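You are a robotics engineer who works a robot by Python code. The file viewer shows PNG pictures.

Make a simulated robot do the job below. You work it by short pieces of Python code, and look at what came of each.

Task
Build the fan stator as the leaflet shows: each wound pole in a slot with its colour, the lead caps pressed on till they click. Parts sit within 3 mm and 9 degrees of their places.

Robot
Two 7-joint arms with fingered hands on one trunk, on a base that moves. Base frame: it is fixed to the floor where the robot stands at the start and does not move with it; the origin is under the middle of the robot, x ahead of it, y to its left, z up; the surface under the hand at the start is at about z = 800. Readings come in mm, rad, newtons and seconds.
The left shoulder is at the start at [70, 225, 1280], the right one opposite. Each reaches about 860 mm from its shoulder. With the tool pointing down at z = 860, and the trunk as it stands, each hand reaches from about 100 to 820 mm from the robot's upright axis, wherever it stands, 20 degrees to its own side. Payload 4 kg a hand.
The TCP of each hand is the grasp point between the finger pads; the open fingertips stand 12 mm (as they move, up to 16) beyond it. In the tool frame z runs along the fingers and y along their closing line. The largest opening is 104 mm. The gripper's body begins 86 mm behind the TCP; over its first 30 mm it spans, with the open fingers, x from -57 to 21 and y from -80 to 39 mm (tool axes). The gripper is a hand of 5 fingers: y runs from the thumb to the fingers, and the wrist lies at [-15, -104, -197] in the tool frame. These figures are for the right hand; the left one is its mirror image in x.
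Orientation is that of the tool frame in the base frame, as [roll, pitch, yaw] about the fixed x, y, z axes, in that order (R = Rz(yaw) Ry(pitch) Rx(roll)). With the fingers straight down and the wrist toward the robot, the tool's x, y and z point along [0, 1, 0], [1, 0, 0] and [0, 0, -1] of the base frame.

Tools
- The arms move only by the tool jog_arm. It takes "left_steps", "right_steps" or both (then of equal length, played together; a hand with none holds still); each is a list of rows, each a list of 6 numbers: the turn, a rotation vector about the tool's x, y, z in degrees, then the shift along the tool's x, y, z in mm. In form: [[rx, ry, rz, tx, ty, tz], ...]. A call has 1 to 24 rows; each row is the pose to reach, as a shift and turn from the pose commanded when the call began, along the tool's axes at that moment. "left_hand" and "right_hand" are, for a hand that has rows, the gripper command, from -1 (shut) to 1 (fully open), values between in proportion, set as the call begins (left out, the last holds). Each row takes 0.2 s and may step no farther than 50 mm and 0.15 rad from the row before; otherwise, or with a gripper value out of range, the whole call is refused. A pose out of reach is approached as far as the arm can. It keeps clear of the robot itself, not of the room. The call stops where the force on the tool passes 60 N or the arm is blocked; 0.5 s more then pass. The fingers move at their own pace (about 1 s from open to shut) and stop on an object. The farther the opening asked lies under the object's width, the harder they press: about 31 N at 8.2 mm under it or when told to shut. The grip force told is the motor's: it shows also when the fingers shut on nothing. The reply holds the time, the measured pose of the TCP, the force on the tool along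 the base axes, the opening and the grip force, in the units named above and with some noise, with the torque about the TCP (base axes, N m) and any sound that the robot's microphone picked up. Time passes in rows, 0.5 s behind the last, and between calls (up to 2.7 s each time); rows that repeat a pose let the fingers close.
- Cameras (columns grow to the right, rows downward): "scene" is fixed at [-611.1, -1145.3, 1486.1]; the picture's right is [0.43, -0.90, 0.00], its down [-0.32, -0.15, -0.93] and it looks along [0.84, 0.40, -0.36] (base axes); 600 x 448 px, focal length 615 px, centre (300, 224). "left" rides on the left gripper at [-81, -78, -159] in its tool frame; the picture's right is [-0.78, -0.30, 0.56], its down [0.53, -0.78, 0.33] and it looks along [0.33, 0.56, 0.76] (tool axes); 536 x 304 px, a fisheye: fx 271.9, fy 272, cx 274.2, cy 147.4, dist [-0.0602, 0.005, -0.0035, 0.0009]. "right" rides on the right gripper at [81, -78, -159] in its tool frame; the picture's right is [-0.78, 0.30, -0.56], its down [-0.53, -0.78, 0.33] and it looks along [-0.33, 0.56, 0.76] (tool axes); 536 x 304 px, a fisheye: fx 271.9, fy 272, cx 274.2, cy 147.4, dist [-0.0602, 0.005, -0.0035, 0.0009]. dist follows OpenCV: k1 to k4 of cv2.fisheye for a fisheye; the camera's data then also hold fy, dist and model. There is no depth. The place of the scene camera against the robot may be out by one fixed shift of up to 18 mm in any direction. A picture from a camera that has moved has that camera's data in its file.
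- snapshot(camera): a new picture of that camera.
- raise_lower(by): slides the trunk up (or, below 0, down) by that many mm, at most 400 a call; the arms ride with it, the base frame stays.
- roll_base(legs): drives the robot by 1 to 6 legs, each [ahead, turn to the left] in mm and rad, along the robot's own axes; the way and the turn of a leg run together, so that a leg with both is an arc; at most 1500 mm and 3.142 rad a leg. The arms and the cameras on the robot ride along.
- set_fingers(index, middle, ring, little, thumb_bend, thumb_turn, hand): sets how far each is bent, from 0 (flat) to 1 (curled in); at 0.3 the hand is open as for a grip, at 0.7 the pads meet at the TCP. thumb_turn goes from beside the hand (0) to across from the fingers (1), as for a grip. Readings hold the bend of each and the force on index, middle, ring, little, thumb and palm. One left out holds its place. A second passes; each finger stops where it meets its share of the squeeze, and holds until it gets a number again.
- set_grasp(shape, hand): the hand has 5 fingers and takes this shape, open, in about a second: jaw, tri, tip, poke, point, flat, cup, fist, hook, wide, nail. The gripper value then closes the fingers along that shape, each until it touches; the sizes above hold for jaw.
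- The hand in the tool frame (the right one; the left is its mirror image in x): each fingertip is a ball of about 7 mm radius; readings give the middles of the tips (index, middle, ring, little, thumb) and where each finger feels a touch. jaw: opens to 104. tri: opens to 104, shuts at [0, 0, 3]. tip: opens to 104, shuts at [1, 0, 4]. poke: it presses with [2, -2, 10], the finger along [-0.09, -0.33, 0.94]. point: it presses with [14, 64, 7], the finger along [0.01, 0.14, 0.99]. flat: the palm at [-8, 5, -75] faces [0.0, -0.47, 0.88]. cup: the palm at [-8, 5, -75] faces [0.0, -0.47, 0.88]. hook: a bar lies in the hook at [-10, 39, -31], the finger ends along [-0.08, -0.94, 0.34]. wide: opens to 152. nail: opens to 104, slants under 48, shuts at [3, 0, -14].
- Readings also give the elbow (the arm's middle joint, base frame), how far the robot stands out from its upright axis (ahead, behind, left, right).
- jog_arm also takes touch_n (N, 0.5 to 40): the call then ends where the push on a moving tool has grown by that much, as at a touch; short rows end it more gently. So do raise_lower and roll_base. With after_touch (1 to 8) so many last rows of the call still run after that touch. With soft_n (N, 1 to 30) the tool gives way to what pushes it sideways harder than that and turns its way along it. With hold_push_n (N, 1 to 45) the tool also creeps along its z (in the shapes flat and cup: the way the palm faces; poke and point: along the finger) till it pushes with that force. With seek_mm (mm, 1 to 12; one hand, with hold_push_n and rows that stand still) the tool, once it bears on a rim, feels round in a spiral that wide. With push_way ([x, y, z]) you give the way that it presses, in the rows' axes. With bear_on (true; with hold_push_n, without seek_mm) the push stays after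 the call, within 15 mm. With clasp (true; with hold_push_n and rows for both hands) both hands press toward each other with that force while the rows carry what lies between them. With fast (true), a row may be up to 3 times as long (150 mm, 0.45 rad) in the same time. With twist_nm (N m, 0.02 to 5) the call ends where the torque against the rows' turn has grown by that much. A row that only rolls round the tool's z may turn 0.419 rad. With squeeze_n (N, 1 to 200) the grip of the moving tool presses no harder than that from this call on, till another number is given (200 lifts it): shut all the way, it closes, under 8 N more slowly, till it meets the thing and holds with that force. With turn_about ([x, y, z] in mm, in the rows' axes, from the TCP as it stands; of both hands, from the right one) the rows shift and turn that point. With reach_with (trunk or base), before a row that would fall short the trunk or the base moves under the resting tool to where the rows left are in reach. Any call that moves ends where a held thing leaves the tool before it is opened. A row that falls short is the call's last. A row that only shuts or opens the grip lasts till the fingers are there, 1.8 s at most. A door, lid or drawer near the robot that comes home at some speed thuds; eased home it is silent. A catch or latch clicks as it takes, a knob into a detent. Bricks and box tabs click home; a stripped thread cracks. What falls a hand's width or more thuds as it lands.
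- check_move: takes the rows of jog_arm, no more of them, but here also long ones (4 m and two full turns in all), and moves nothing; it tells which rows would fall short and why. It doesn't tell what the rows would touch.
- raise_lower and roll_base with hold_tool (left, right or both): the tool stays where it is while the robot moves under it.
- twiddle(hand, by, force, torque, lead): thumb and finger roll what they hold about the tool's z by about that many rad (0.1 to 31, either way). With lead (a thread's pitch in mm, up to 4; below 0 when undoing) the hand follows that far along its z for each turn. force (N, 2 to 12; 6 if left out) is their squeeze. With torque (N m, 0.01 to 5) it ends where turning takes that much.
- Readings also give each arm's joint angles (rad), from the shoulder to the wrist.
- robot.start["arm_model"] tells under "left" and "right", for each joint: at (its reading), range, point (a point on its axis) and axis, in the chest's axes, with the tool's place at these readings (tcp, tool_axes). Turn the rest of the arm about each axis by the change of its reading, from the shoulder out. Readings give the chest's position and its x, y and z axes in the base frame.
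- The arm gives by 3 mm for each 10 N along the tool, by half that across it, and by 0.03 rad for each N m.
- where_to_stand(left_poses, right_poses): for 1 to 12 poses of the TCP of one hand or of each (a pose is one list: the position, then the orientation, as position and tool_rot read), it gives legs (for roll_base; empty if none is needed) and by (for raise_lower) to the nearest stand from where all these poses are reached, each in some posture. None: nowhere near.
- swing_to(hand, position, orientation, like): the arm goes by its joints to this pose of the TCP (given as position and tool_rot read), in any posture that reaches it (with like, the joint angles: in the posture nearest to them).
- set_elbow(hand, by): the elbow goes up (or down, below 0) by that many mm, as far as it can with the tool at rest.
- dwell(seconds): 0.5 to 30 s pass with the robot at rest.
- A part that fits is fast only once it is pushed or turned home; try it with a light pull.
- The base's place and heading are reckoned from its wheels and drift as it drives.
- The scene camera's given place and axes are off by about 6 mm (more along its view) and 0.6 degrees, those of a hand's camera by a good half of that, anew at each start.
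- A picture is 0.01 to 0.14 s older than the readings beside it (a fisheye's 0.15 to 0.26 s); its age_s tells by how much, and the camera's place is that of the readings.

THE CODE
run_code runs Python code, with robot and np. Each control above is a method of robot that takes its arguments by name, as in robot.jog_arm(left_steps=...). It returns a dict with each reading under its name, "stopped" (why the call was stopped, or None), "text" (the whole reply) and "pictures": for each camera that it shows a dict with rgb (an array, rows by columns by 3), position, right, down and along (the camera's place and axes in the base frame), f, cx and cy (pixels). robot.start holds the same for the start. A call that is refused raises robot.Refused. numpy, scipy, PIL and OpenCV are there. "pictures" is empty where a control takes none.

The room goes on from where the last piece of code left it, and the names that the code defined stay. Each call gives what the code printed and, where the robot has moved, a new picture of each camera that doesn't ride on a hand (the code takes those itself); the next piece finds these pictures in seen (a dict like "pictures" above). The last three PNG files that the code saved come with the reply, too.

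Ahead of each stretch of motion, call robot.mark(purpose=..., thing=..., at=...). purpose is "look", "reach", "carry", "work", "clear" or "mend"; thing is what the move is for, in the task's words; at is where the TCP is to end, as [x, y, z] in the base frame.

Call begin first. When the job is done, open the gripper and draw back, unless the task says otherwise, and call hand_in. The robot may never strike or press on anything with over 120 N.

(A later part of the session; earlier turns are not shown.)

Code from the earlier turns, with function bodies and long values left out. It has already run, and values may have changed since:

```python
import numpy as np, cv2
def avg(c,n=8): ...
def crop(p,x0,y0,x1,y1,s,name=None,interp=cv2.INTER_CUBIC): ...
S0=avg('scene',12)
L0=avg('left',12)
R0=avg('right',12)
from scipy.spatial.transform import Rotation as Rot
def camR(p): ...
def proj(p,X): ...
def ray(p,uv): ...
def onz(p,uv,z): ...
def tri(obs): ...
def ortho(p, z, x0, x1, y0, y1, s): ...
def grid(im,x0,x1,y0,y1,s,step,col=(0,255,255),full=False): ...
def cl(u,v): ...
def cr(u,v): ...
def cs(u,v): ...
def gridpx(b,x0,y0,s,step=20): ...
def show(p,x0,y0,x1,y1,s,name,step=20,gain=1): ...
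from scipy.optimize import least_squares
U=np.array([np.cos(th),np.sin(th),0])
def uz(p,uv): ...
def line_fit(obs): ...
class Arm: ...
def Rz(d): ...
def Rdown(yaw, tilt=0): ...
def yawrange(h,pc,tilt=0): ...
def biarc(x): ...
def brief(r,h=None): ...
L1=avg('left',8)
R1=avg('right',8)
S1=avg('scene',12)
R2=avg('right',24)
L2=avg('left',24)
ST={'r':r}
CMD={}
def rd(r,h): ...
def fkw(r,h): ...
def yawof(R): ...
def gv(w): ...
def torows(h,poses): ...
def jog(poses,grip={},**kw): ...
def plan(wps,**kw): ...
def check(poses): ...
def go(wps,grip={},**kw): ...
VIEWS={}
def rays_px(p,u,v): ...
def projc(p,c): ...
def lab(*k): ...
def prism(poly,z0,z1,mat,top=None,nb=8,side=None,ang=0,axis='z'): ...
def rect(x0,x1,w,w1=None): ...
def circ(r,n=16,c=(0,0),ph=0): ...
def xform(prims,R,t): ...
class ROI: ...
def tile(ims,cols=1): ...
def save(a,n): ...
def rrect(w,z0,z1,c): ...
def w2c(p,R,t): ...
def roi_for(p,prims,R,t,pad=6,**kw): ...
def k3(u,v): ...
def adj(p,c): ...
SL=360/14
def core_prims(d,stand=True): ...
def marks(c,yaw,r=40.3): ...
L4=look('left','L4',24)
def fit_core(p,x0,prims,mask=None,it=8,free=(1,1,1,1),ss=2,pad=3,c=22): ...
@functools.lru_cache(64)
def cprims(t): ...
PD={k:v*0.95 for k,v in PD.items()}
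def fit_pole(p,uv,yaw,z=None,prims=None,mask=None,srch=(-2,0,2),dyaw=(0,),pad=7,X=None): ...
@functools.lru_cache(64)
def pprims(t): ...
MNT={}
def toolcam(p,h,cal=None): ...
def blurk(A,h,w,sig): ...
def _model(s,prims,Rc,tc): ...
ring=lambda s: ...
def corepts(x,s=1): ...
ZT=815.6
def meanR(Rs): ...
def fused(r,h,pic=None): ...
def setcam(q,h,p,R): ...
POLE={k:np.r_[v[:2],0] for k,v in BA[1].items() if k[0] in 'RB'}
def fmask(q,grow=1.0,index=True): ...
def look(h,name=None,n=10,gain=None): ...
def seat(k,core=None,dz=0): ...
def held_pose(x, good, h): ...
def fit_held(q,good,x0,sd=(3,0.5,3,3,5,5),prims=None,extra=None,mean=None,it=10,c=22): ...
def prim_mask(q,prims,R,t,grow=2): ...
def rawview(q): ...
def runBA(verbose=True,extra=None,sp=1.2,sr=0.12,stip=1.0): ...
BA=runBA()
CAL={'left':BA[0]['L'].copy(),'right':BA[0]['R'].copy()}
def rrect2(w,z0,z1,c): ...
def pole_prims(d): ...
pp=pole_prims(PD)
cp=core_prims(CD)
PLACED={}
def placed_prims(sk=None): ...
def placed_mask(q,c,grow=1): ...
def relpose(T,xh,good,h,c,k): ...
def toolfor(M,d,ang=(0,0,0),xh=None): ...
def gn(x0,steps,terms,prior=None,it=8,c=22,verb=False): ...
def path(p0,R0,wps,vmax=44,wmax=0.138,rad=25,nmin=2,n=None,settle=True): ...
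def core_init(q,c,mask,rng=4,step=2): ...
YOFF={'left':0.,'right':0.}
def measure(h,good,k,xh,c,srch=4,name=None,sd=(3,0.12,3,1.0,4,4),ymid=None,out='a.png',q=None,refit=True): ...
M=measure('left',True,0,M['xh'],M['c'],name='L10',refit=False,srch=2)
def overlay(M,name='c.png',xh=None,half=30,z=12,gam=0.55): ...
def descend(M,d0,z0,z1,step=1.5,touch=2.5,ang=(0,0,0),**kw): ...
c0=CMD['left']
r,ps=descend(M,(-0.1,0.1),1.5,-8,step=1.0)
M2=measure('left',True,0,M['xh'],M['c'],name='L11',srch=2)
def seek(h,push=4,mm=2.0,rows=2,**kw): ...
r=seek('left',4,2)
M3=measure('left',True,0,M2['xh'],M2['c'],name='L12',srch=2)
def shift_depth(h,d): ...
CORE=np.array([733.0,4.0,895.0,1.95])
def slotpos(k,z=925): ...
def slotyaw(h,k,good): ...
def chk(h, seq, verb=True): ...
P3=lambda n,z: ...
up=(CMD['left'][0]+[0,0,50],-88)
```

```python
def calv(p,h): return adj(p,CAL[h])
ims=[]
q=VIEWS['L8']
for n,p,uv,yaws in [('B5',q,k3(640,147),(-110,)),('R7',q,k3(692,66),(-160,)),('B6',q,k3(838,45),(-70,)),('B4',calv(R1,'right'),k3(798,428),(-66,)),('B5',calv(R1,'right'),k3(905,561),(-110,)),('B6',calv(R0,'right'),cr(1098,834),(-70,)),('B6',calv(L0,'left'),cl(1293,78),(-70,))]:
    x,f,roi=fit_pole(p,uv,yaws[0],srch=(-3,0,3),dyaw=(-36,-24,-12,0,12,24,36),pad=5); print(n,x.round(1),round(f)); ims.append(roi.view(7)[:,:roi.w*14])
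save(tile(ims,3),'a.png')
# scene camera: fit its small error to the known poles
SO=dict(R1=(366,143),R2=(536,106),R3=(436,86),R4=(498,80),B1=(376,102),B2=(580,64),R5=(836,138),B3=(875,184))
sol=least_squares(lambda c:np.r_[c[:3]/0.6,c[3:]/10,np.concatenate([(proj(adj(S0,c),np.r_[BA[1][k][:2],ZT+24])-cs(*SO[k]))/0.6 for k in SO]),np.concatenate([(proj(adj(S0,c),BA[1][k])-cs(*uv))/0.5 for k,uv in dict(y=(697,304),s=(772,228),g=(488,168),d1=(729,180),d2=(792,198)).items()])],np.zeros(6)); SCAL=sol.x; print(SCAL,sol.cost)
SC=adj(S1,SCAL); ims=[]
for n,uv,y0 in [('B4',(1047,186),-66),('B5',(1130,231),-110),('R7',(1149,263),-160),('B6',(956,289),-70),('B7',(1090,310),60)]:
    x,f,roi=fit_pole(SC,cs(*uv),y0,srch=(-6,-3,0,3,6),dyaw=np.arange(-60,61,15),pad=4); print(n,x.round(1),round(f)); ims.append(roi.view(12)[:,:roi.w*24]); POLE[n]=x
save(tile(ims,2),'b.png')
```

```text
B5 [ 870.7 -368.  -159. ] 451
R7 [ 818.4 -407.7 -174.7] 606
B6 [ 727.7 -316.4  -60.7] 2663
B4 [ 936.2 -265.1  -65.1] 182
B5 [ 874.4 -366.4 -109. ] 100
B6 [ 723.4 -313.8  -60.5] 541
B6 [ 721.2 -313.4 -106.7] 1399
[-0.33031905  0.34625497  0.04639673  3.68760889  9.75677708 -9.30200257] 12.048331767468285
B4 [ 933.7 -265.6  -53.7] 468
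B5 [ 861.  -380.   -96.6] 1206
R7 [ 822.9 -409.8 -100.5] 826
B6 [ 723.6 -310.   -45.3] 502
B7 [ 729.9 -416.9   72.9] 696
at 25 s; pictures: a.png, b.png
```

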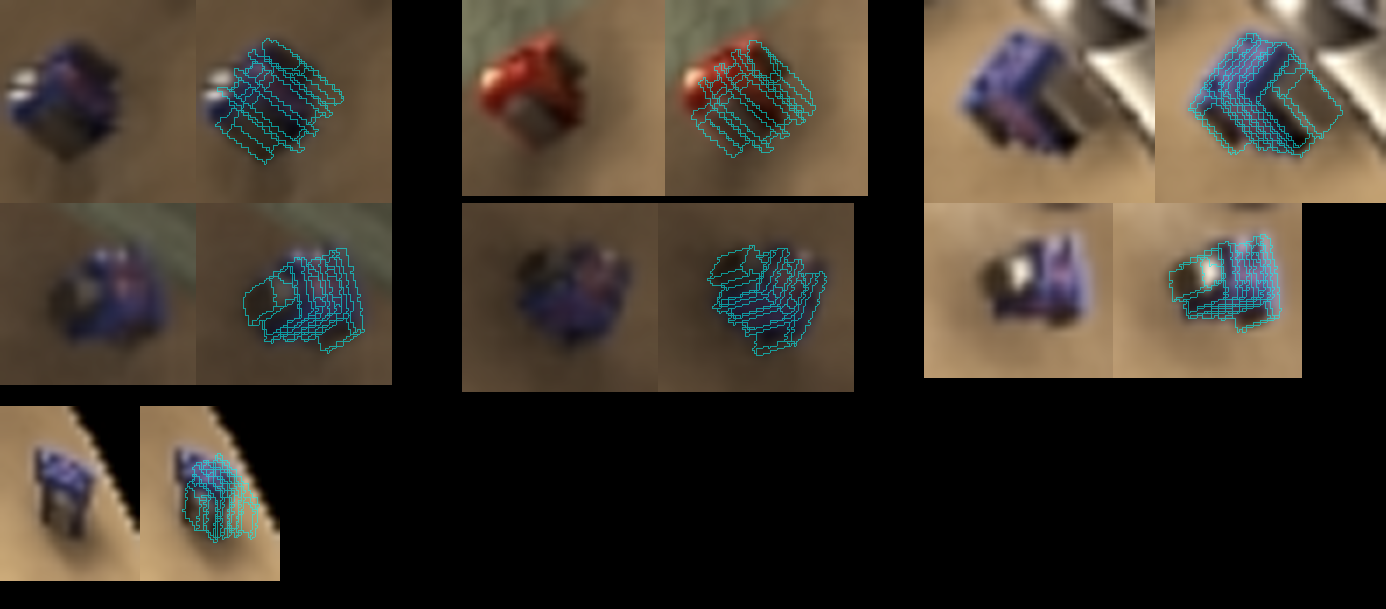

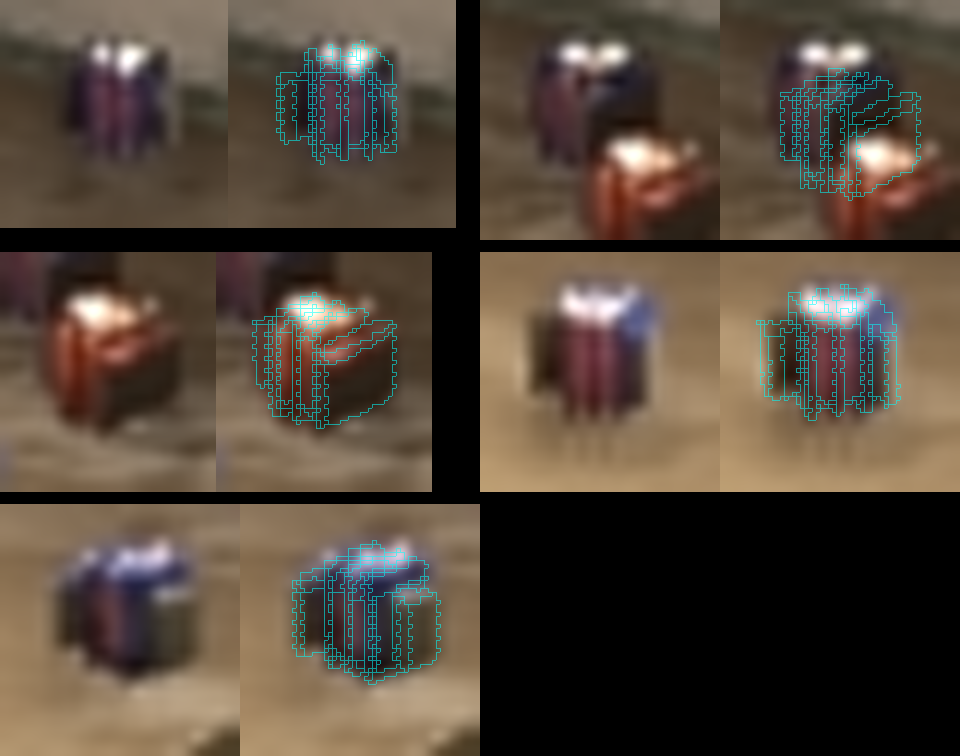

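```python
POLE['R7']=np.array([820,-408,-102.]); POLE['B5']=np.array([874,-366,-109.]); POLE['B6']=np.array([724,-314,-61.]); POLE['B4']=np.array([936,-265,-65.]); POLE['B7']=np.array([730,-417,70.])
for k in ('R2','R3','R4','R5','B1','B2','B3'): POLE[k][:2]=BA[1][k][:2]
u0=([680,-160,900],18)
for n,y in (('R7',-12),('R7',0),('B3',-31),('B5',-19),('B4',25),('B6',29)):
    print(n,y,end=' '); chk('right',[u0,(P3(n,890),y),(P3(n,838),y)])
print('B7',end=' '); chk('right',[u0,(P3('B7',900),-90),(P3('B7',890),-200),(P3('B7',838),-200)])
print('k7',end=' '); chk('right',[u0,([600,-120,930],-88),(slotpos(7),-88)])
print('R5 L',end=' '); chk('left',[up,(P3('R5',900),0),(P3('R5',838),0)])
print('k10 L',end=' '); chk('left',[up,(slotpos(12,1000),-140),(slotpos(11,1000),-165),(slotpos(10,1000),-191)])
```

```text
R7 -12 right [1, 2, 3] every row is in reach 

R7 0 right [1, 2, 3] every row is in reach 

B3 -31 right [1, 3, 4] every row is in reach 

B5 -19 right [1, 2, 3] every row is in reach 

B4 25 right [1, 2, 3] right hand would fall short: row 2, 3 (row 2: joint 7 at its end (1 is at the shoulder); short by 82.0 mm and 0.052 rad; another posture of the arm reaches the last pose; with reach_with the robot looks for a place from which the rows are in reach) 

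B6 29 right [1, 2, 3] right hand would fall short: row 2, 3 (row 2: joint 7 at its end (1 is at the shoulder); short by 47.0 mm and 0.052 rad; another posture of the arm reaches the last pose; with reach_with the robot looks for a place from which the rows are in reach) 

B7 right [1, 4, 7, 8] right hand would fall short: row 6 (row 6: joint 7 at its end (1 is at the shoulder); short by 2.0 mm and 3.351 rad; another posture of the arm reaches the last pose; with reach_with the robot looks for a place from which the rows are in reach) 

k7 right [1, 4, 5] every row is in reach 

R5 L left [1, 3, 4] every row is in reach 

k10 L left [1, 3, 4, 5] every row is in reach
at 25 s; pictures: scene
```

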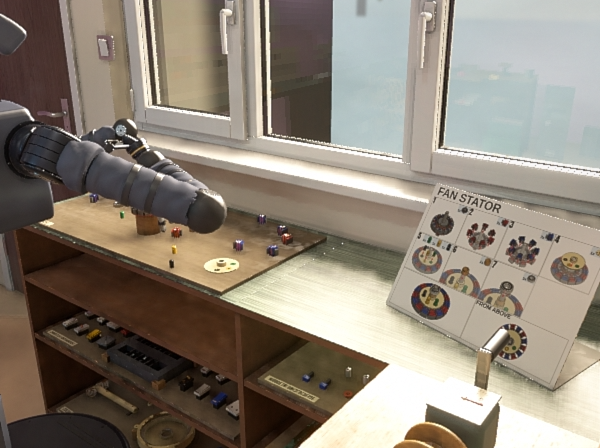

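```python
l1,l2,r1,r2=calv(L1,'left'),calv(L2,'left'),calv(R1,'right'),calv(R2,'right')
th=np.radians(-10.3)
print('top',line_fit([(SC,(198,154.5)),(SC,(425,202)),(calv(R0,'right'),(292,0)),(calv(R0,'right'),(385,90)),(calv(L0,'left'),(188.5,68)),(l1,k3(810,390)),(l1,k3(1345,8)),(l2,k3(660,300)),(l2,k3(1060,5)),(r1,k3(540,5)),(r1,k3(990,320))]))
print('low',line_fit([(SC,(198,162)),(SC,(420,211.5)),(calv(R0,'right'),(275,0)),(calv(L0,'left'),(192,74)),(l1,k3(640,525)),(l1,k3(1400,8)),(l2,k3(690,325)),(l2,k3(1160,5))]))
SILL=(1022.,938.,975.)
def hand_sph(h,w=44):
    a=w/2+7
    S=[(0,a,3.5,7),(2,a+8,-11,8),(5,30+w*.2,-30,9),(8,34+w*.08,-52,10),(12,25,-80,13),(-5,32,-38,9),(-8,12,-34,8),(-24,30,-44,9),(-25,8,-41,8),(-44,24,-56,9),(-41,6,-52,8),(-8,27,-84,13),(-28,24,-84,13),(-45,18,-88,13),(-46,22,-70,10),
       (0,-a,3,7),(0,-a-7,-7,8.5),(4,-30-w*.25,-34,10),(3,-38,-70,20),(-16,-12,-108,41),(-15,-55,-140,42),(-15,-104,-197,50),(81,-78,-165,30),(45,-88,-170,25)]
    S=np.array(S,float); 
    if h=='left': S[:,0]*=-1
    return S
LOOSE={'green':(787,155,835,7),'yellow':(629,-166,837,7),'black':(548,-215,837,7),'sleeve':(789,-113,830,12),'bearing':(872,246,826,17),'disc':(610,-328,832,45)}
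DONE={'R1'}
def clear(h,poses,w=44,skip=(),held=False,other=None,verb=True):
    S=hand_sph(h,w); res={}
    if held: S=np.vstack([S,[[-12,0,11,11],[0,0,11,11],[10,0,11,11]]])
    def upd(k,d,i): 
        j=int(np.argmin(d))
        if k not in res or d[j]<res[k][0]: res[k]=(round(float(d[j]),1),i,j)
    def cyl(C,r,c,R,z0,z1):
        a=np.hypot(C[:,0]-c[0],C[:,1]-c[1])-R; b=np.maximum(C[:,2]-z1,z0-C[:,2]); return np.where((a>0)&(b>0),np.hypot(a,b),np.maximum(a,b))-r
    ps=[CMD[h]]+list(poses); ps=[q for a,b in zip(ps[:-1],ps[1:]) for q in (((a[0]+b[0])/2,b[1]),b)]
    oh='left' if h=='right' else 'right'; So=hand_sph(oh)
    for i,(p,R) in enumerate(ps):
        C=p+S[:,:3]@R.T; r=S[:,3]; u=C@U
        a=SILL[0]-u; b=np.maximum(C[:,2]-SILL[2],SILL[1]-C[:,2]); upd('sill',np.where((a>0)&(b>0),np.hypot(a,b),np.maximum(a,b))-r,i//2); upd('wall',1075-u-r,i//2)
        upd('table',C[:,2]-ZT-r,i//2); upd('shaft',cyl(C,r,CORE,7,890,950),i//2)
        upd('core',cyl(C,r,CORE,47,816,899),i//2)
        for a_ in (105,168,-129): upd('lead',cyl(C,r,CORE[:3]+Rz(a_)@[30,0,0],1.5,895,921),i//2)
        for k in PLACED:
            if k not in skip: upd('k%d'%k,cyl(C,r,CORE[:3]+Rz(CORE[3]+k*SL)@[58,0,0],13,874,901),i//2)
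        for n,x in POLE.items():
            if n not in DONE and n not in skip: upd(n,cyl(C,r,x,16,ZT,ZT+26),i//2)
        for n,x in LOOSE.items():
            if n not in DONE and n not in skip: upd(n,cyl(C,r,x,x[3],ZT,x[2]),i//2)
        po,Ro=other[min(i//2,len(other)-1)] if other else CMD[oh]; Co=po+So[:,:3]@Ro.T
        upd('other',(np.linalg.norm(C[:,None]-Co,axis=2)-r[:,None]-So[:,3]).min(1),i//2)
    o={k:v for k,v in sorted(res.items(),key=lambda t:t[1][0]) if v[0]<22}
    if verb: print(h,'clearance',o)
    return res
def Rlean(h,yaw,lean=0,tilt=0):
    # lean>0: the hand's top goes toward its camera side (the pole's tail)
    return Rdown(yaw,tilt)@Rot.from_euler('y',-lean*(1 if h=='right' else -1),degrees=True).as_matrix()
print(Rlean('right',0,10)@[0,0,-100],Rlean('left',0,10)@[0,0,-100])
p0,R0_=CMD['left']
wl=[(p0+[4,0,45],R0_),(np.r_[860,-25,935],Rdown(-40)),(P3('R5',885)+[-8,0,0],Rdown(0))]
pr,Rr=CMD['right']
wr=[(pr+[5,-50,20],Rdown(12)),(P3('R7',885),Rdown(-12))]
ps=plan({'left':wl,'right':wr}); print(len(ps['left']),check(ps).split('\n')[0]); clear('left',ps['left'],36,skip=(0,),other=ps['right']); clear('right',ps['right'],other=ps['left']);
```

```text
top (array([993.83596017, 986.84382397]), array([  1.5,   6.8,   3.5, -11.6,  -1.5,   3.9,  -0.9,   3.3,   5.8,  -2.5,  -8. ]))
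low (array([1002.00125256,  951.59894133]), array([-4.6,  3.1,  3.7, -6.5, -7.2,  1.5,  0.5,  9.2]))
[ 0.         17.36481777 98.4807753 ] [  0.         -17.36481777  98.4807753 ]
15 every row is in reach
left clearance {'core': (8.3, 0, 15)}
right clearance {}
at 25 s; pictures: scene
```

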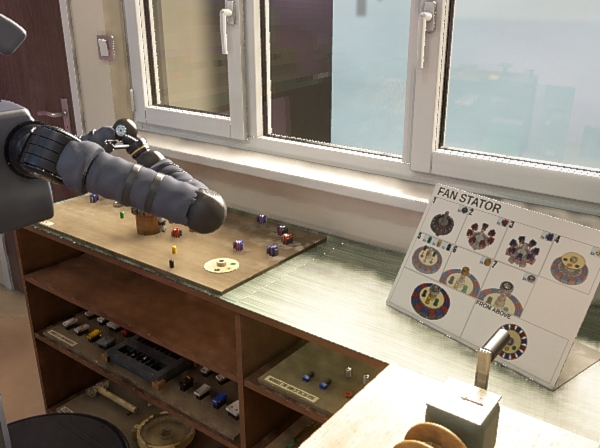

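```python
def elev(p,th,ar=(-50,5),br=(-55,55)):
    U_=Rz(th)@[1,0,0]; V_=Rz(th)@[0,1,0]
    a=np.radians(np.arange(ar[1],ar[0],-0.1)); b=np.radians(np.arange(br[1],br[0],-0.35)); B,A=np.meshgrid(b,a)
    D=(np.cos(B)*np.cos(A))[...,None]*U_+(np.cos(B)*np.sin(A))[...,None]*np.array([0,0,1.])+np.sin(B)[...,None]*V_
    uv=proj(p,p['position']+500*D).astype(np.float32); im=np.clip(cv2.remap(p['rgb'].astype(np.float32),uv[...,0],uv[...,1],cv2.INTER_CUBIC),0,255).astype(np.uint8)
    for e in range(int(ar[0]),int(ar[1])+1):
        rr=int((ar[1]-e)*10); cv2.line(im,(0,rr),(14 if e%5==0 else 6,rr),(0,255,255),1)
        if e%5==0: cv2.putText(im,str(e),(16,rr+4),0,.4,(0,255,255),1)
    return im
EV=[('L1',l1),('L2',l2),('R1',r1),('R2',r2),('L5',VIEWS['L5']),('R5',VIEWS['R5']),('L6',VIEWS['L6']),('L10',VIEWS['L10'])]
save(tile([elev(p,-10.3,(-55,5)) for n,p in EV],4),'a.png')
for n,p in EV: print(n,(p['position']@U).round(1),p['position'][2].round(1))
```

```text
L1 707.0 1324.6
L2 707.4 1205.4
R1 660.7 1265.7
R2 659.2 1147.3
L5 614.7 1031.8
R5 572.9 1038.6
L6 610.6 989.4
L10 664.6 1066.0
at 25 s; pictures: a.png
```

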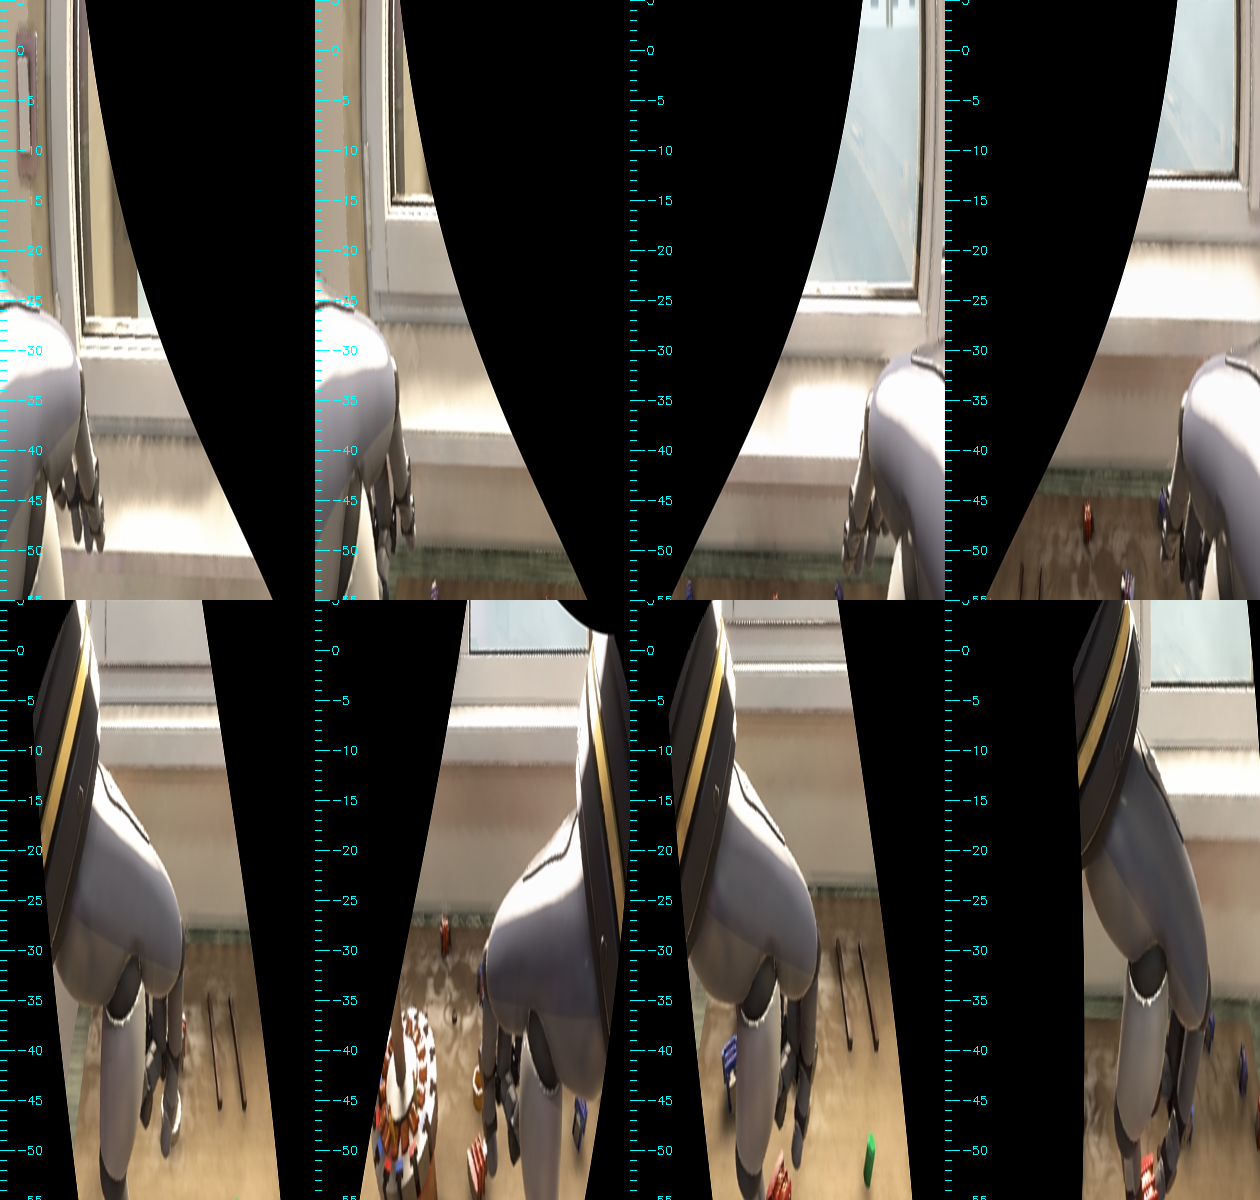

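```python
SILL=(997.,948.,977.)
p0,R0_=CMD['left']
wl=[(p0+[4,0,40],R0_),(np.r_[850,-20,925],Rdown(-45,5)),(P3('R5',880)+[-22,2,0],Rdown(0,10))]
pr,Rr=CMD['right']
wr=[(pr+[5,-50,20],Rdown(12)),(P3('R7',885),Rdown(-12))]
ps=plan({'left':wl,'right':wr}); ok=check(ps).split('\n')[0]; print(len(ps['left']),ok); cl_=clear('left',ps['left'],36,skip=(0,),other=ps['right']); clear('right',ps['right'],other=ps['left'])
_c=CMD['left']; CMD['left']=wl[-1]; clear('left',path(*wl[-1],[(P3('R5',856),Rdown(0,10)),(P3('R5',838),Rdown(0,10))],vmax=10),38,skip=('R5',)); CMD['left']=_c
if ok.startswith('every') and cl_['sill'][0]>15:
    robot.mark(purpose='clear',thing='red wound pole',at=(p0+[4,0,40]).round(1).tolist())
    r=jog({'left':[CMD['left']]},grip={'left':gv(38)})
    qa=look('left','L13'); 
    robot.mark(purpose='reach',thing='red wound pole',at=wl[-1][0].round(1).tolist())
    r=go({'left':wl,'right':wr})
    q=look('left','L14'); q2=look('right','R14')
    show(qa,220,110,440,270,5,'a.png',10); show(q,0,0,536,304,3,'b.png'); show(q2,0,0,536,304,3,'c.png')
```

```text
15 every row is in reach
left clearance {'core': (8.2, 0, 15)}
right clearance {}
left clearance {'table': (7.9, 7, 15), 'sill': (16.4, 3, 4)}
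L at [787.7   3.3 896. ] d [-0.7 -0.1 -1.2] dfk [ 0.1 -0.8 -0.5] dR [ 0.09 -0.01  0.03] F [0.1, 0.6, 0.3] w 36.0 g 0.0
  t 26.7 stop None chest z 1159.7 {'left_mean force': [0.04, 0.18, 0.67], 'right_mean force': [0.16, -0.02, -0.11], "left joints allow a turn about the tool's z of": [2.618, -1.745]}
L at [941.6 -56.2 880.7] d [-0.  -1.3  0.7] dfk [-0.6 -1.8  0.1] dR [ 0.29 -0.12 -0.22] F [0.5, 0.1, -0.1] w 36.0 g 0.0
R at [ 818.7 -409.5  884.1] d [-1.3 -1.5 -0.9] dfk [-0.8  0.4 -0.8] dR [0.15 0.18 0.21] F [-0.1, 0.2, -0.1] w 44.2 g 0.0
  t 30.2 stop None chest z 1159.7 {"left joints allow a turn about the tool's z of": [1.92, -0.698], "right joints allow a turn about the tool's z of": [2.269, -0.175]}
at 30 s; pictures: scene, a.png, b.png, c.png
```

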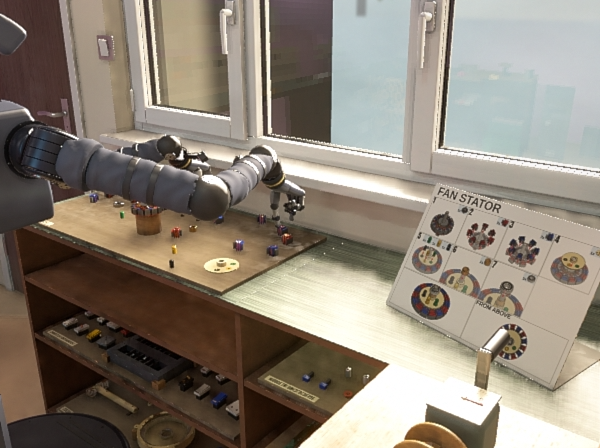

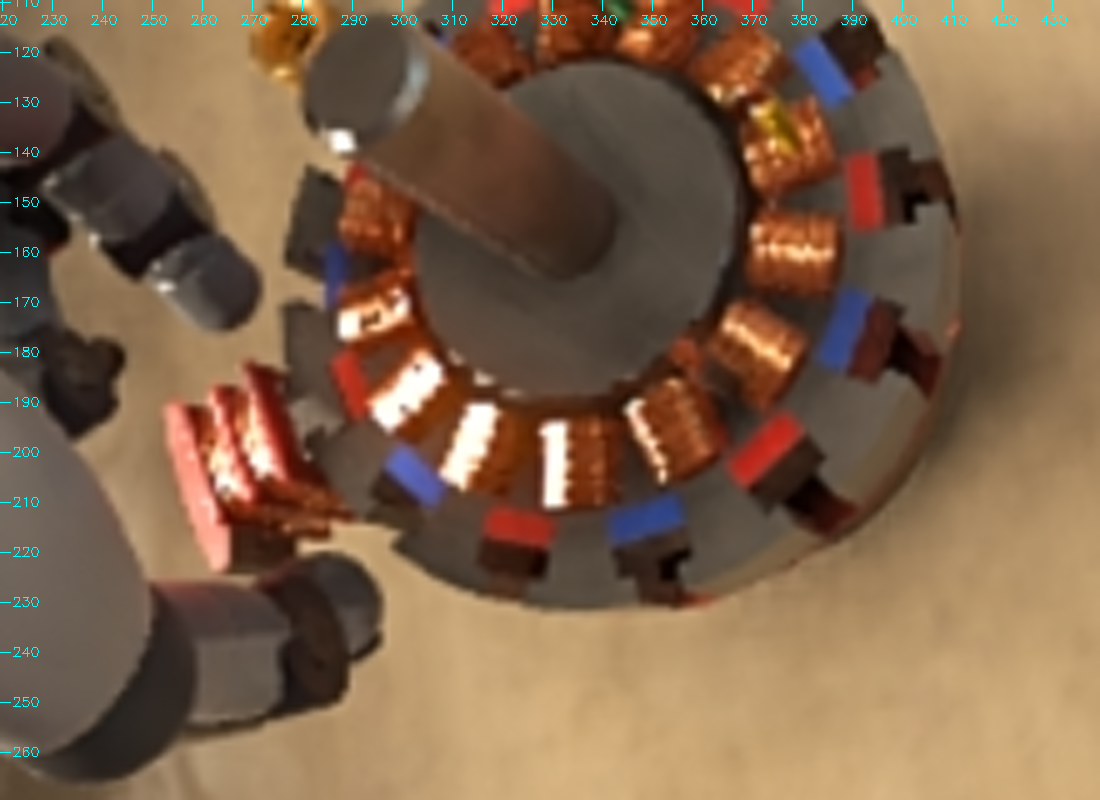

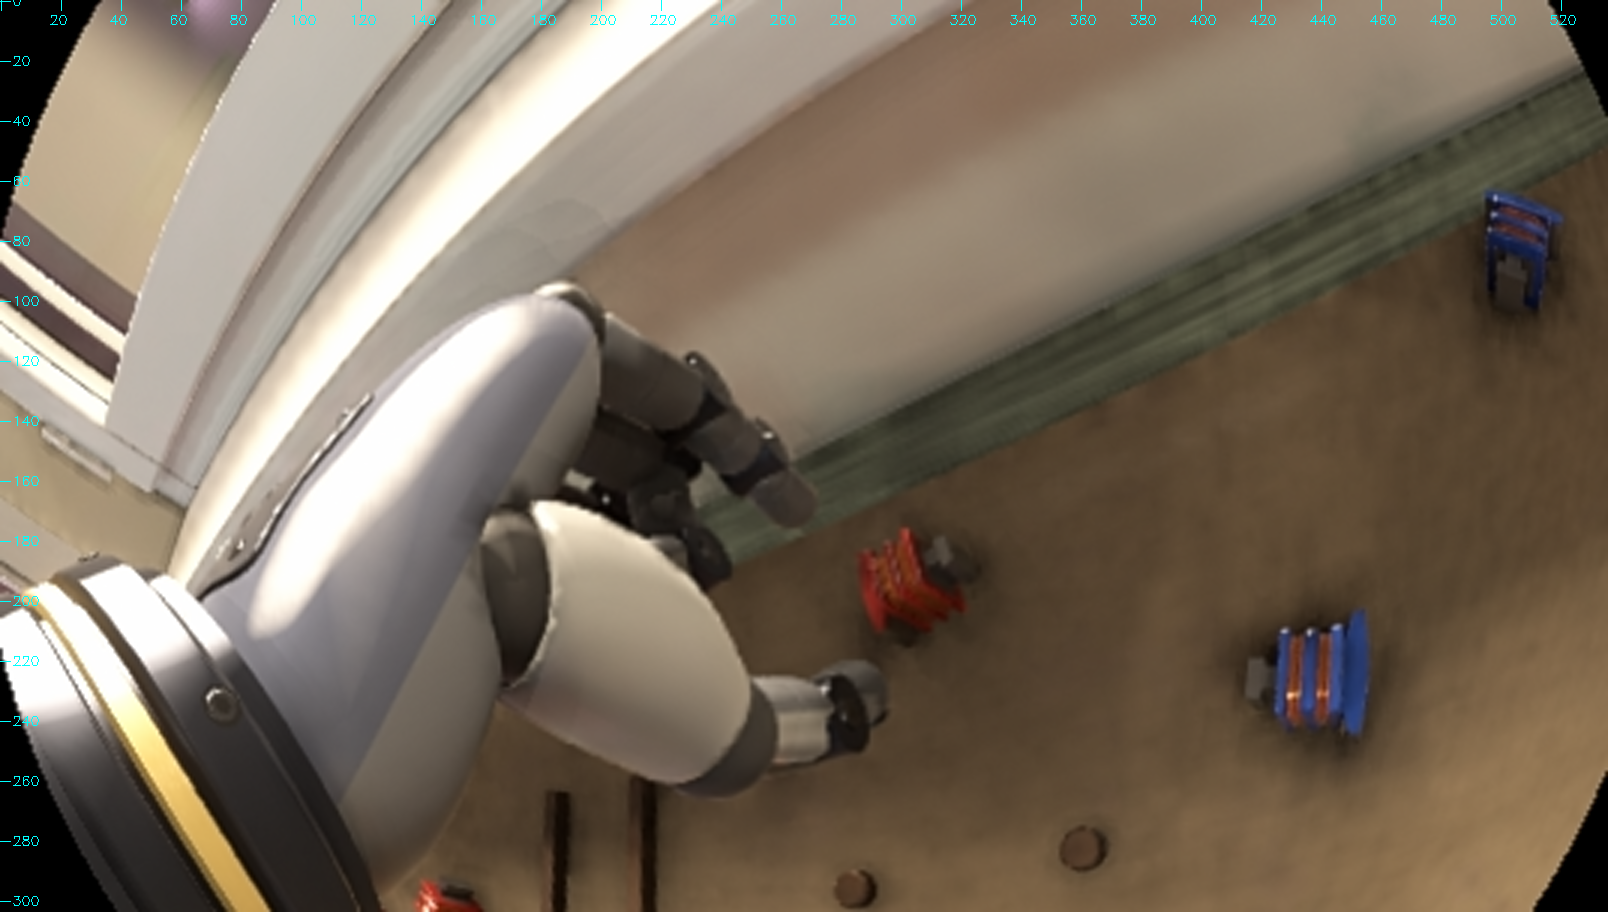

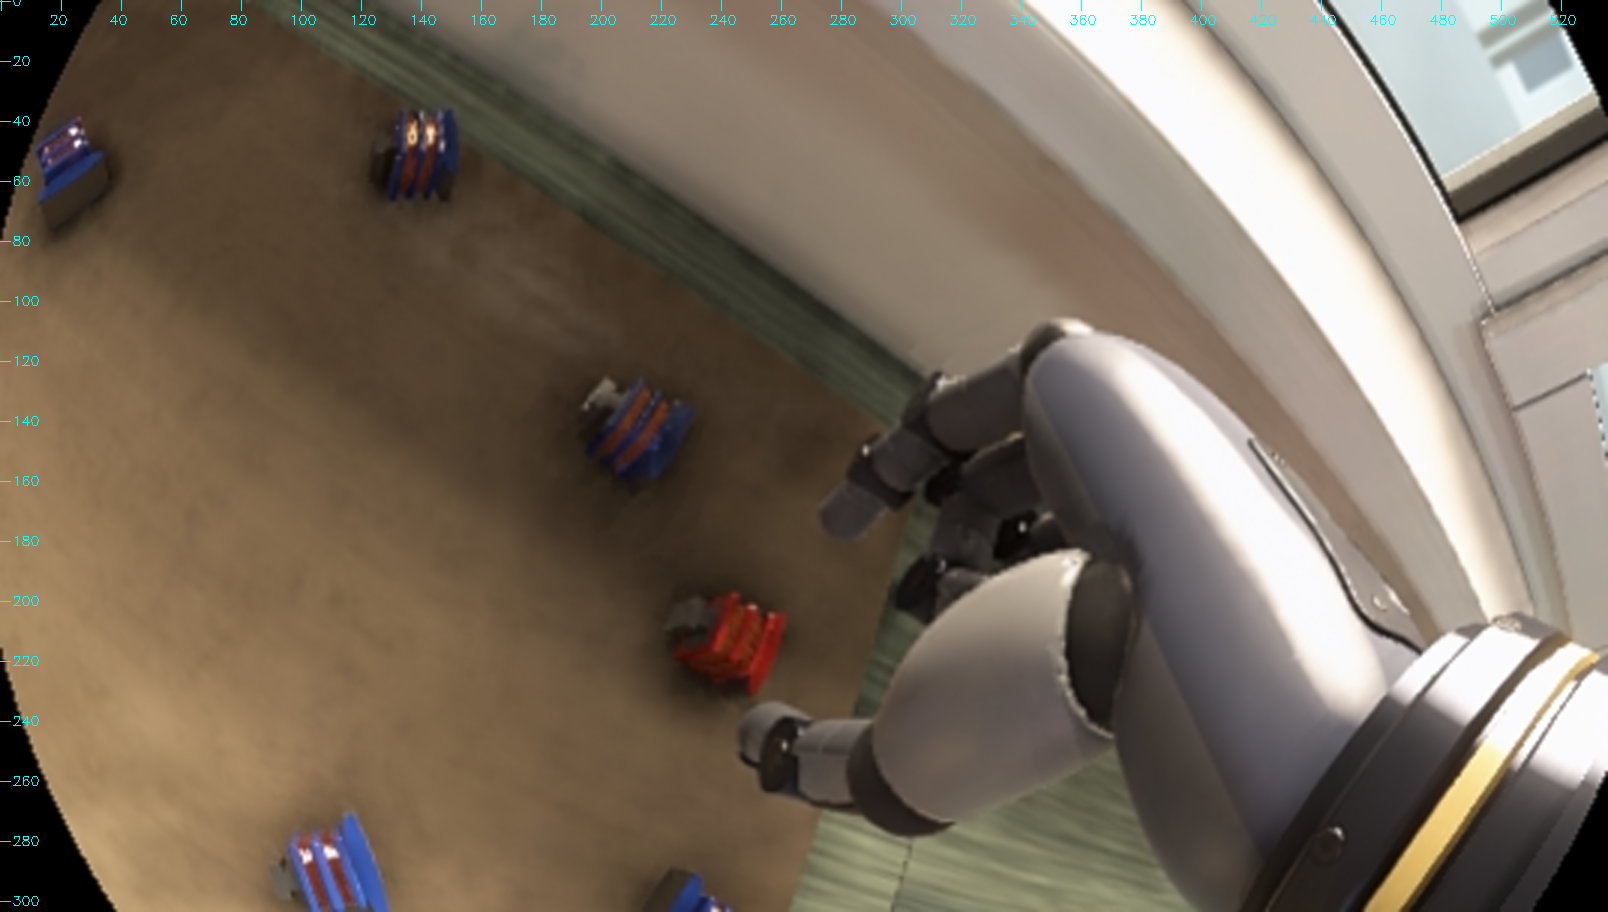

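```python
DONE={'R1'}
def locate(q,n,srch=(-3,0,3),dyaw=(-10,0,10),uv=None,upd=True,mask=True,zfree=False):
    m=fmask(q) if mask else None
    x,f,roi=fit_pole(q,uv,POLE[n][2],X=None if uv is not None else POLE[n][:2],srch=srch,dyaw=dyaw,mask=m,pad=8)
    roi=roi_for(q,pp,Rz(x[2]),[x[0],x[1],ZT],pad=5,mask=m,ss=4)
    fn=lambda x:(pp,*w2c(q,Rz(x[2]),[x[0],x[1],x[3]]))
    x4,f,C=gn(np.r_[x,ZT],[.25,.25,1,0],[(roi,fn,range(4))],c=15); x=x4[:3]
    s=''
    if zfree: s='  free z: %s'%gn(x4,[.25,.25,1,.5],[(roi,fn,range(4))],c=15)[0].round(1); roi.model(*fn(x4))
    print(n,x.round(1),'moved',(x-POLE[n]).round(1),'fit',round(f/roi.m.sum(),2),s)
    if upd: POLE[n]=x
    return roi
PINCH={'left':np.array([-0.9,-1.6,3.8]),'right':np.array([0.6,-1.6,3.6])}
def grasp_pose(h,n,g=7.5,tilt=0,lean=0,gx=-3.0,yaw0=None):
    x=POLE[n]; yaw=x[2]+(-90 if h=='left' else 90); R=Rlean(h,yaw,lean,tilt)
    return np.r_[x[:2],ZT]+Rz(x[2])@[gx,0,PD['H']-g]-R@PINCH[h],R
q=VIEWS['L14']; q2=VIEWS['R14']
ims=[locate(q,'R5',zfree=True),locate(q,'B3',zfree=True),locate(q,'B4'),locate(q2,'R7',uv=k3(742,632),zfree=True),locate(q2,'B5',uv=k3(647,415),zfree=True),locate(q2,'B4',upd=False),locate(q2,'B6',upd=False)]
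save(tile([i.view(6)[:,:i.w*12] for i in ims],3),'a.png')
# recheck of the depth calibration on the seated pole
q12=setcam(dict(VIEWS['L12']),'left',*VIEWS['L12']['T']); PLACED.clear()
_=measure('left',True,0,M3['xh']+[-1.6,0,-3.3,0,0,0],M3['c']+[0,-1.6,-3.3,0],q=q12,out=None); PLACED[0]=0.
```

```text
R5 [961.5 -59.9  86.5] moved [-2.2 -3.  -3.5] fit 0.26   free z: [961.5 -59.9  86.5 815.6]
B3 [ 878.5 -144.3 -119.8] moved [ 0.2 -0.7  1.2] fit 0.54   free z: [ 878.4 -144.3 -119.8  816. ]
B4 [ 936.2 -263.7  -60.5] moved [0.2 1.3 4.5] fit 0.4 
R7 [ 821.7 -411.4 -101.6] moved [ 1.7 -3.4  0.4] fit 0.25   free z: [ 820.2 -408.8 -101.7  820.7]
B5 [ 876.2 -368.1 -104.7] moved [ 2.2 -2.1  4.3] fit 0.23   free z: [ 875.8 -367.8 -104.2  816.4]
B4 [ 937.  -265.6  -59.2] moved [ 0.8 -1.8  1.3] fit 0.48 
B6 [ 724.3 -313.2  -60.8] moved [0.3 0.8 0.2] fit 0.71 
core [734.99   3.75 892.65   1.94] held [ 0.73 -2.07  4.18  0.   -4.44 -1.59] tips [-1.6 11.7  4.4] [ -2.1 -15.8   3.4] 
   tail rad,tan,z [ -1.36  -0.48 -13.37] angles [-0.3  2.4  1.3]
at 30 s; pictures: a.png
```

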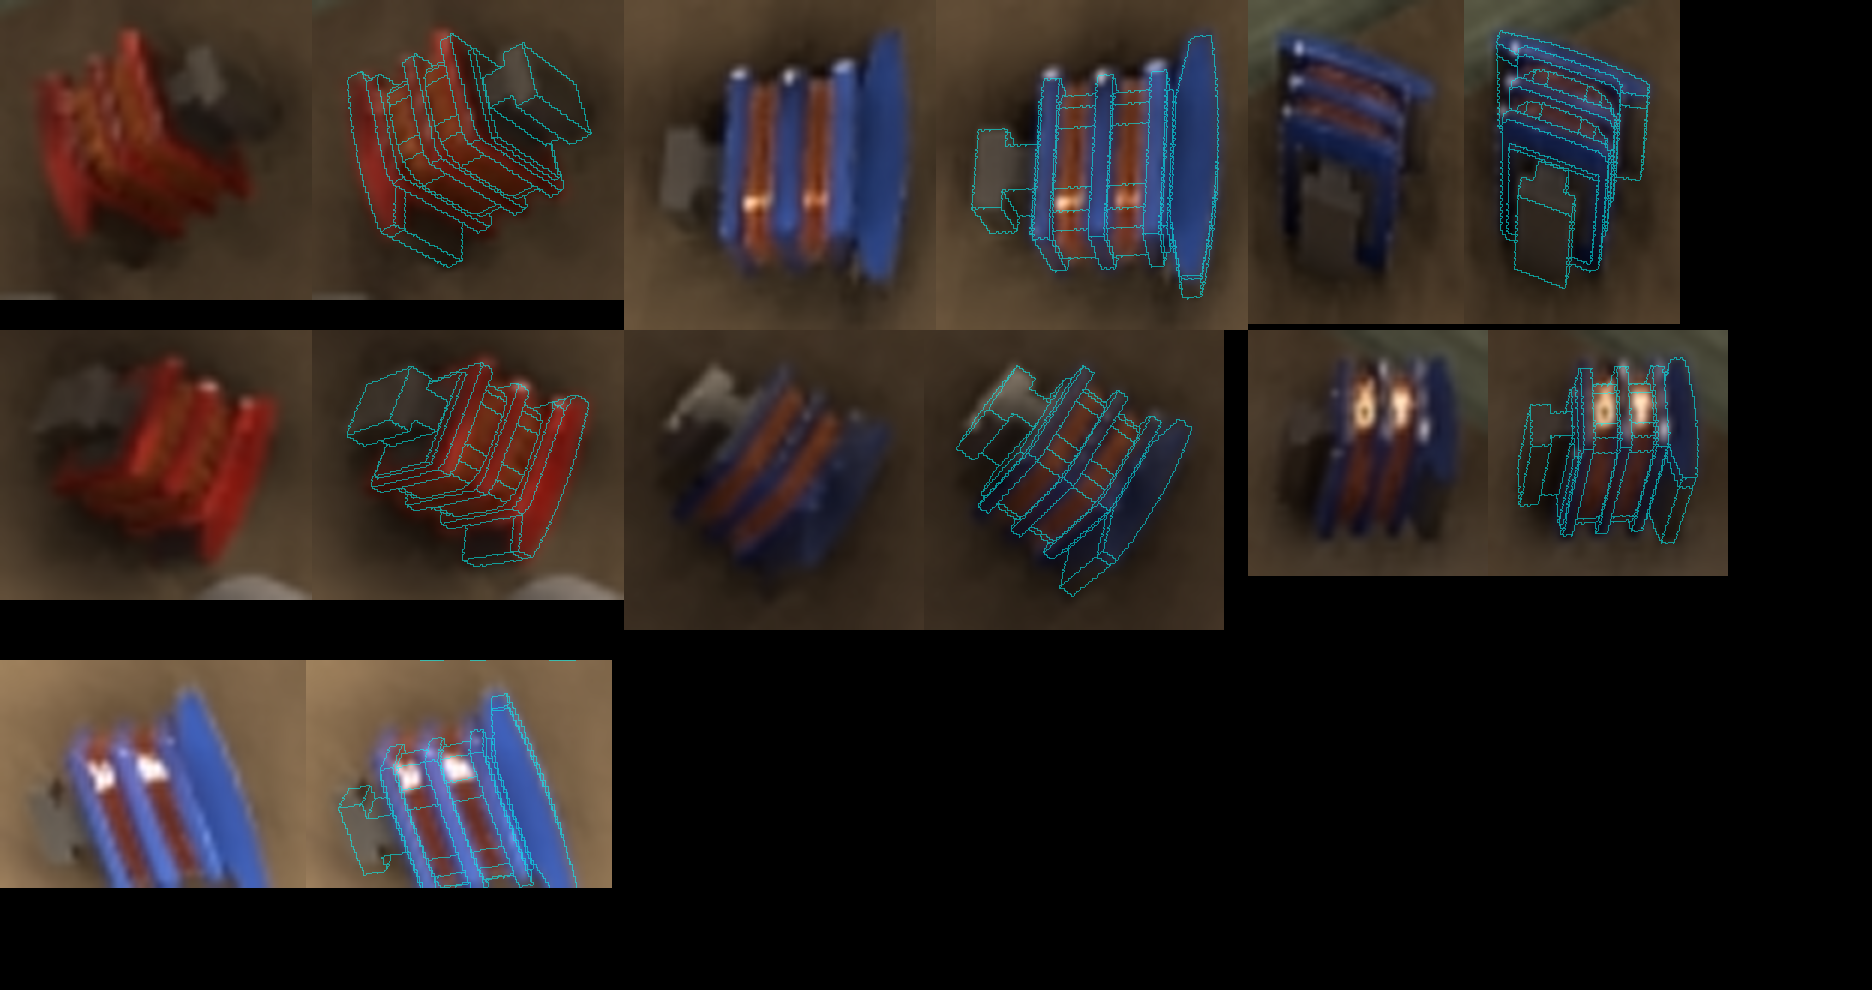

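```python
def world_in_tool(q,c,near=None,k=None):
    p,R=q['T']; A=R.T@Rz(c[3]); t=R.T@(c[:3]-p); P=cp[:-1]+placed_prims()
    P=xform(P,A,t); return [x for x in P if np.min(np.linalg.norm(x[3][:,:2],axis=1))<42]
def fit_held(q,good,x0,sd=(3,0.12,3,1,4,4),prims=None,extra=None,mean=None,it=10,c=15,bgp=[]):
    h=q['h']; t=toolcam(q,h,CAL[h]); prims=prims or pp; m=fmask(q,0.6,index=False); mi=fmask(q,0.6)
    R,tt=held_pose(x0,good,h); roi=roi_for(t,prims,R,tt,pad=5,mask=m,ss=4)
    roi.model(prims,*w2c(t,R,tt)); cov=roi.cov.reshape(roi.h,roi.w); x0_,y0_,x1_,y1_=roi.box
    keep=(mi[y0_:y1_,x0_:x1_]>0)|(cv2.erode((cov>.5).astype(np.uint8),np.ones((2,2),np.uint8))>0)
    keep&=cv2.dilate((cov>.5).astype(np.uint8),np.ones((11,11),np.uint8))>0
    roi.m=roi.m*keep.ravel(); mean=np.array(x0 if mean is None else mean,float); I3=w2c(t,np.eye(3),np.zeros(3))
    x,f,C=gn(x0,[.25,.25,.3,1,1,1],[(roi,lambda x:(xform(prims,*held_pose(x,good,h))+bgp,*I3),range(6))],prior=lambda x:4*(x-mean)/np.array(sd),it=it,c=c)
    return x,f,roi,C
def measure(h,good,k,xh,c,srch=4,name=None,sd=(3,0.12,3,1.0,4,4),ymid=None,out='a.png',q=None,refit=True,rx0=0):
    q=q or look(h,name); t=toolcam(q,h,CAL[h]); tips=np.array(q['r'][h+'_fingertips']); xh=np.array(xh,float)
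    base=fmask(q)*prim_mask(t,pp,*held_pose(xh,good,h))
    if srch: c=core_init(q,c,base*placed_mask(q,c,3),srch,2)
    c,f,rc,C=fit_core(q,np.array(c,float),cp,mask=base*placed_mask(q,c),it=8,c=18)
    mean=xh.copy(); mean[1]=(tips[0,1]+tips[4,1])/2+YOFF[h] if ymid is None else ymid; mean[3]=rx0
    x2,f2,rh,C=fit_held(q,good,xh,sd=sd,mean=mean,bgp=world_in_tool(q,c))
    if refit: xh=x2
    d,a=relpose(q['T'],xh,good,h,c,k); d2,a2=relpose(q['T'],x2,good,h,c,k)
    print('core',c.round(2),'held',x2.round(2),'tips',tips[0],tips[4],'fit',round(f/rc.m.sum(),2),round(f2/rh.m.sum(),2),'\n   tail rad,tan,z',d.round(2),'angles',a.round(1),'' if refit else ('refit',d2.round(2),a2.round(1)))
    if out: save(tile([rc.view(3),rh.view(7)]),out)
    return dict(q=q,c=c,xh=xh,d=d,a=a,h=h,good=good,k=k,x2=x2,rh=rh,rc=rc)
PLACED.clear(); ims=[]
for nm,c0,xh in (('L8',[736,-2.8,892.2,2],[1.3,-1.7,4.8,.5,-2.6,2.6]),('L9',[735.7,1.8,890.5,2],[1.3,-1.7,4.8,.5,-2.6,2.6]),('L10',[734.6,2,893.2,2],[1,-2,4.8,0,-3,-.6]),('L11',[735,3.7,892.7,2],[1.5,-2,5.3,0,-2,-.6]),('L12',[735,3.7,892.7,2],[1.5,-2,5.3,0,-2,-.6])):
    qq=setcam(dict(VIEWS[nm]),'left',*VIEWS[nm]['T']); m=measure('left',True,0,xh,np.array(c0),q=qq,out=None,srch=0); ims.append(m['rh'].view(6))
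    if nm in('L8','L12'): m=measure('left',True,0,m['xh'],m['c'],q=qq,out=None,srch=0,sd=(3,3,3,3,4,4))
PLACED[0]=0.; save(tile(ims[:3]),'a.png'); save(tile(ims[3:]),'b.png')
```

```text
core [736.08  -2.72 892.18   1.91] held [ 1.63 -1.73  5.27  0.58 -2.61  2.81] tips [-1.6 11.7  4.4] [ -1.3 -14.9   2.7] fit 2.12 1.45 
   tail rad,tan,z [-0.52  5.82 17.  ] angles [ 0.5  2.8 -2.7] 
core [736.08  -2.72 892.18   1.91] held [ 1.57 -2.11  5.1   1.11 -2.95  2.05] tips [-1.6 11.7  4.4] [ -1.3 -14.9   2.7] fit 2.12 1.39 
   tail rad,tan,z [-0.67  6.14 17.25] angles [ 1.   3.1 -2. ] 
core [735.96   1.97 890.53   2.19] held [ 1.77 -1.66  5.41  0.19 -2.72  2.24] tips [-1.6 11.7  4.4] [ -1.3 -14.9   2.7] fit 2.13 1.38 
   tail rad,tan,z [-0.59 -3.39  6.35] angles [-0.3 -0.1  0.2] 
core [734.85   2.11 893.18   1.92] held [ 1.04 -2.12  5.42 -0.51 -3.82 -1.05] tips [-1.6 11.7  4.4] [ -2.2 -15.9   3. ] fit 1.99 1.3 
   tail rad,tan,z [-0.91  1.27  3.73] angles [-1.1  1.   3.8] 
core [735.14   3.8  892.74   1.93] held [ 1.55 -2.08  5.7  -0.72 -1.44 -0.92] tips [-1.6 11.7  4.4] [ -2.1 -15.8   3.4] fit 2.14 1.61 
   tail rad,tan,z [-1.11  0.29  0.99] angles [-0.5 -2.1  0.7] 
core [734.94   3.73 892.67   1.95] held [ 1.47 -2.04  5.46 -0.64 -3.17 -0.89] tips [-1.6 11.7  4.4] [ -2.1 -15.8   3.4] fit 2.15 2.18 
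   tail rad,tan,z [ -0.22  -0.5  -14.94] angles [-1.   1.1  0.6] 
core [734.94   3.73 892.67   1.95] held [ 1.27 -2.24  5.21 -2.14 -3.92 -0.47] tips [-1.6 11.7  4.4] [ -2.1 -15.8   3.4] fit 2.15 2.19 
   tail rad,tan,z [ -0.62  -0.55 -14.51] angles [-2.4  1.9  0.2]
at 30 s; pictures: a.png, b.png
```

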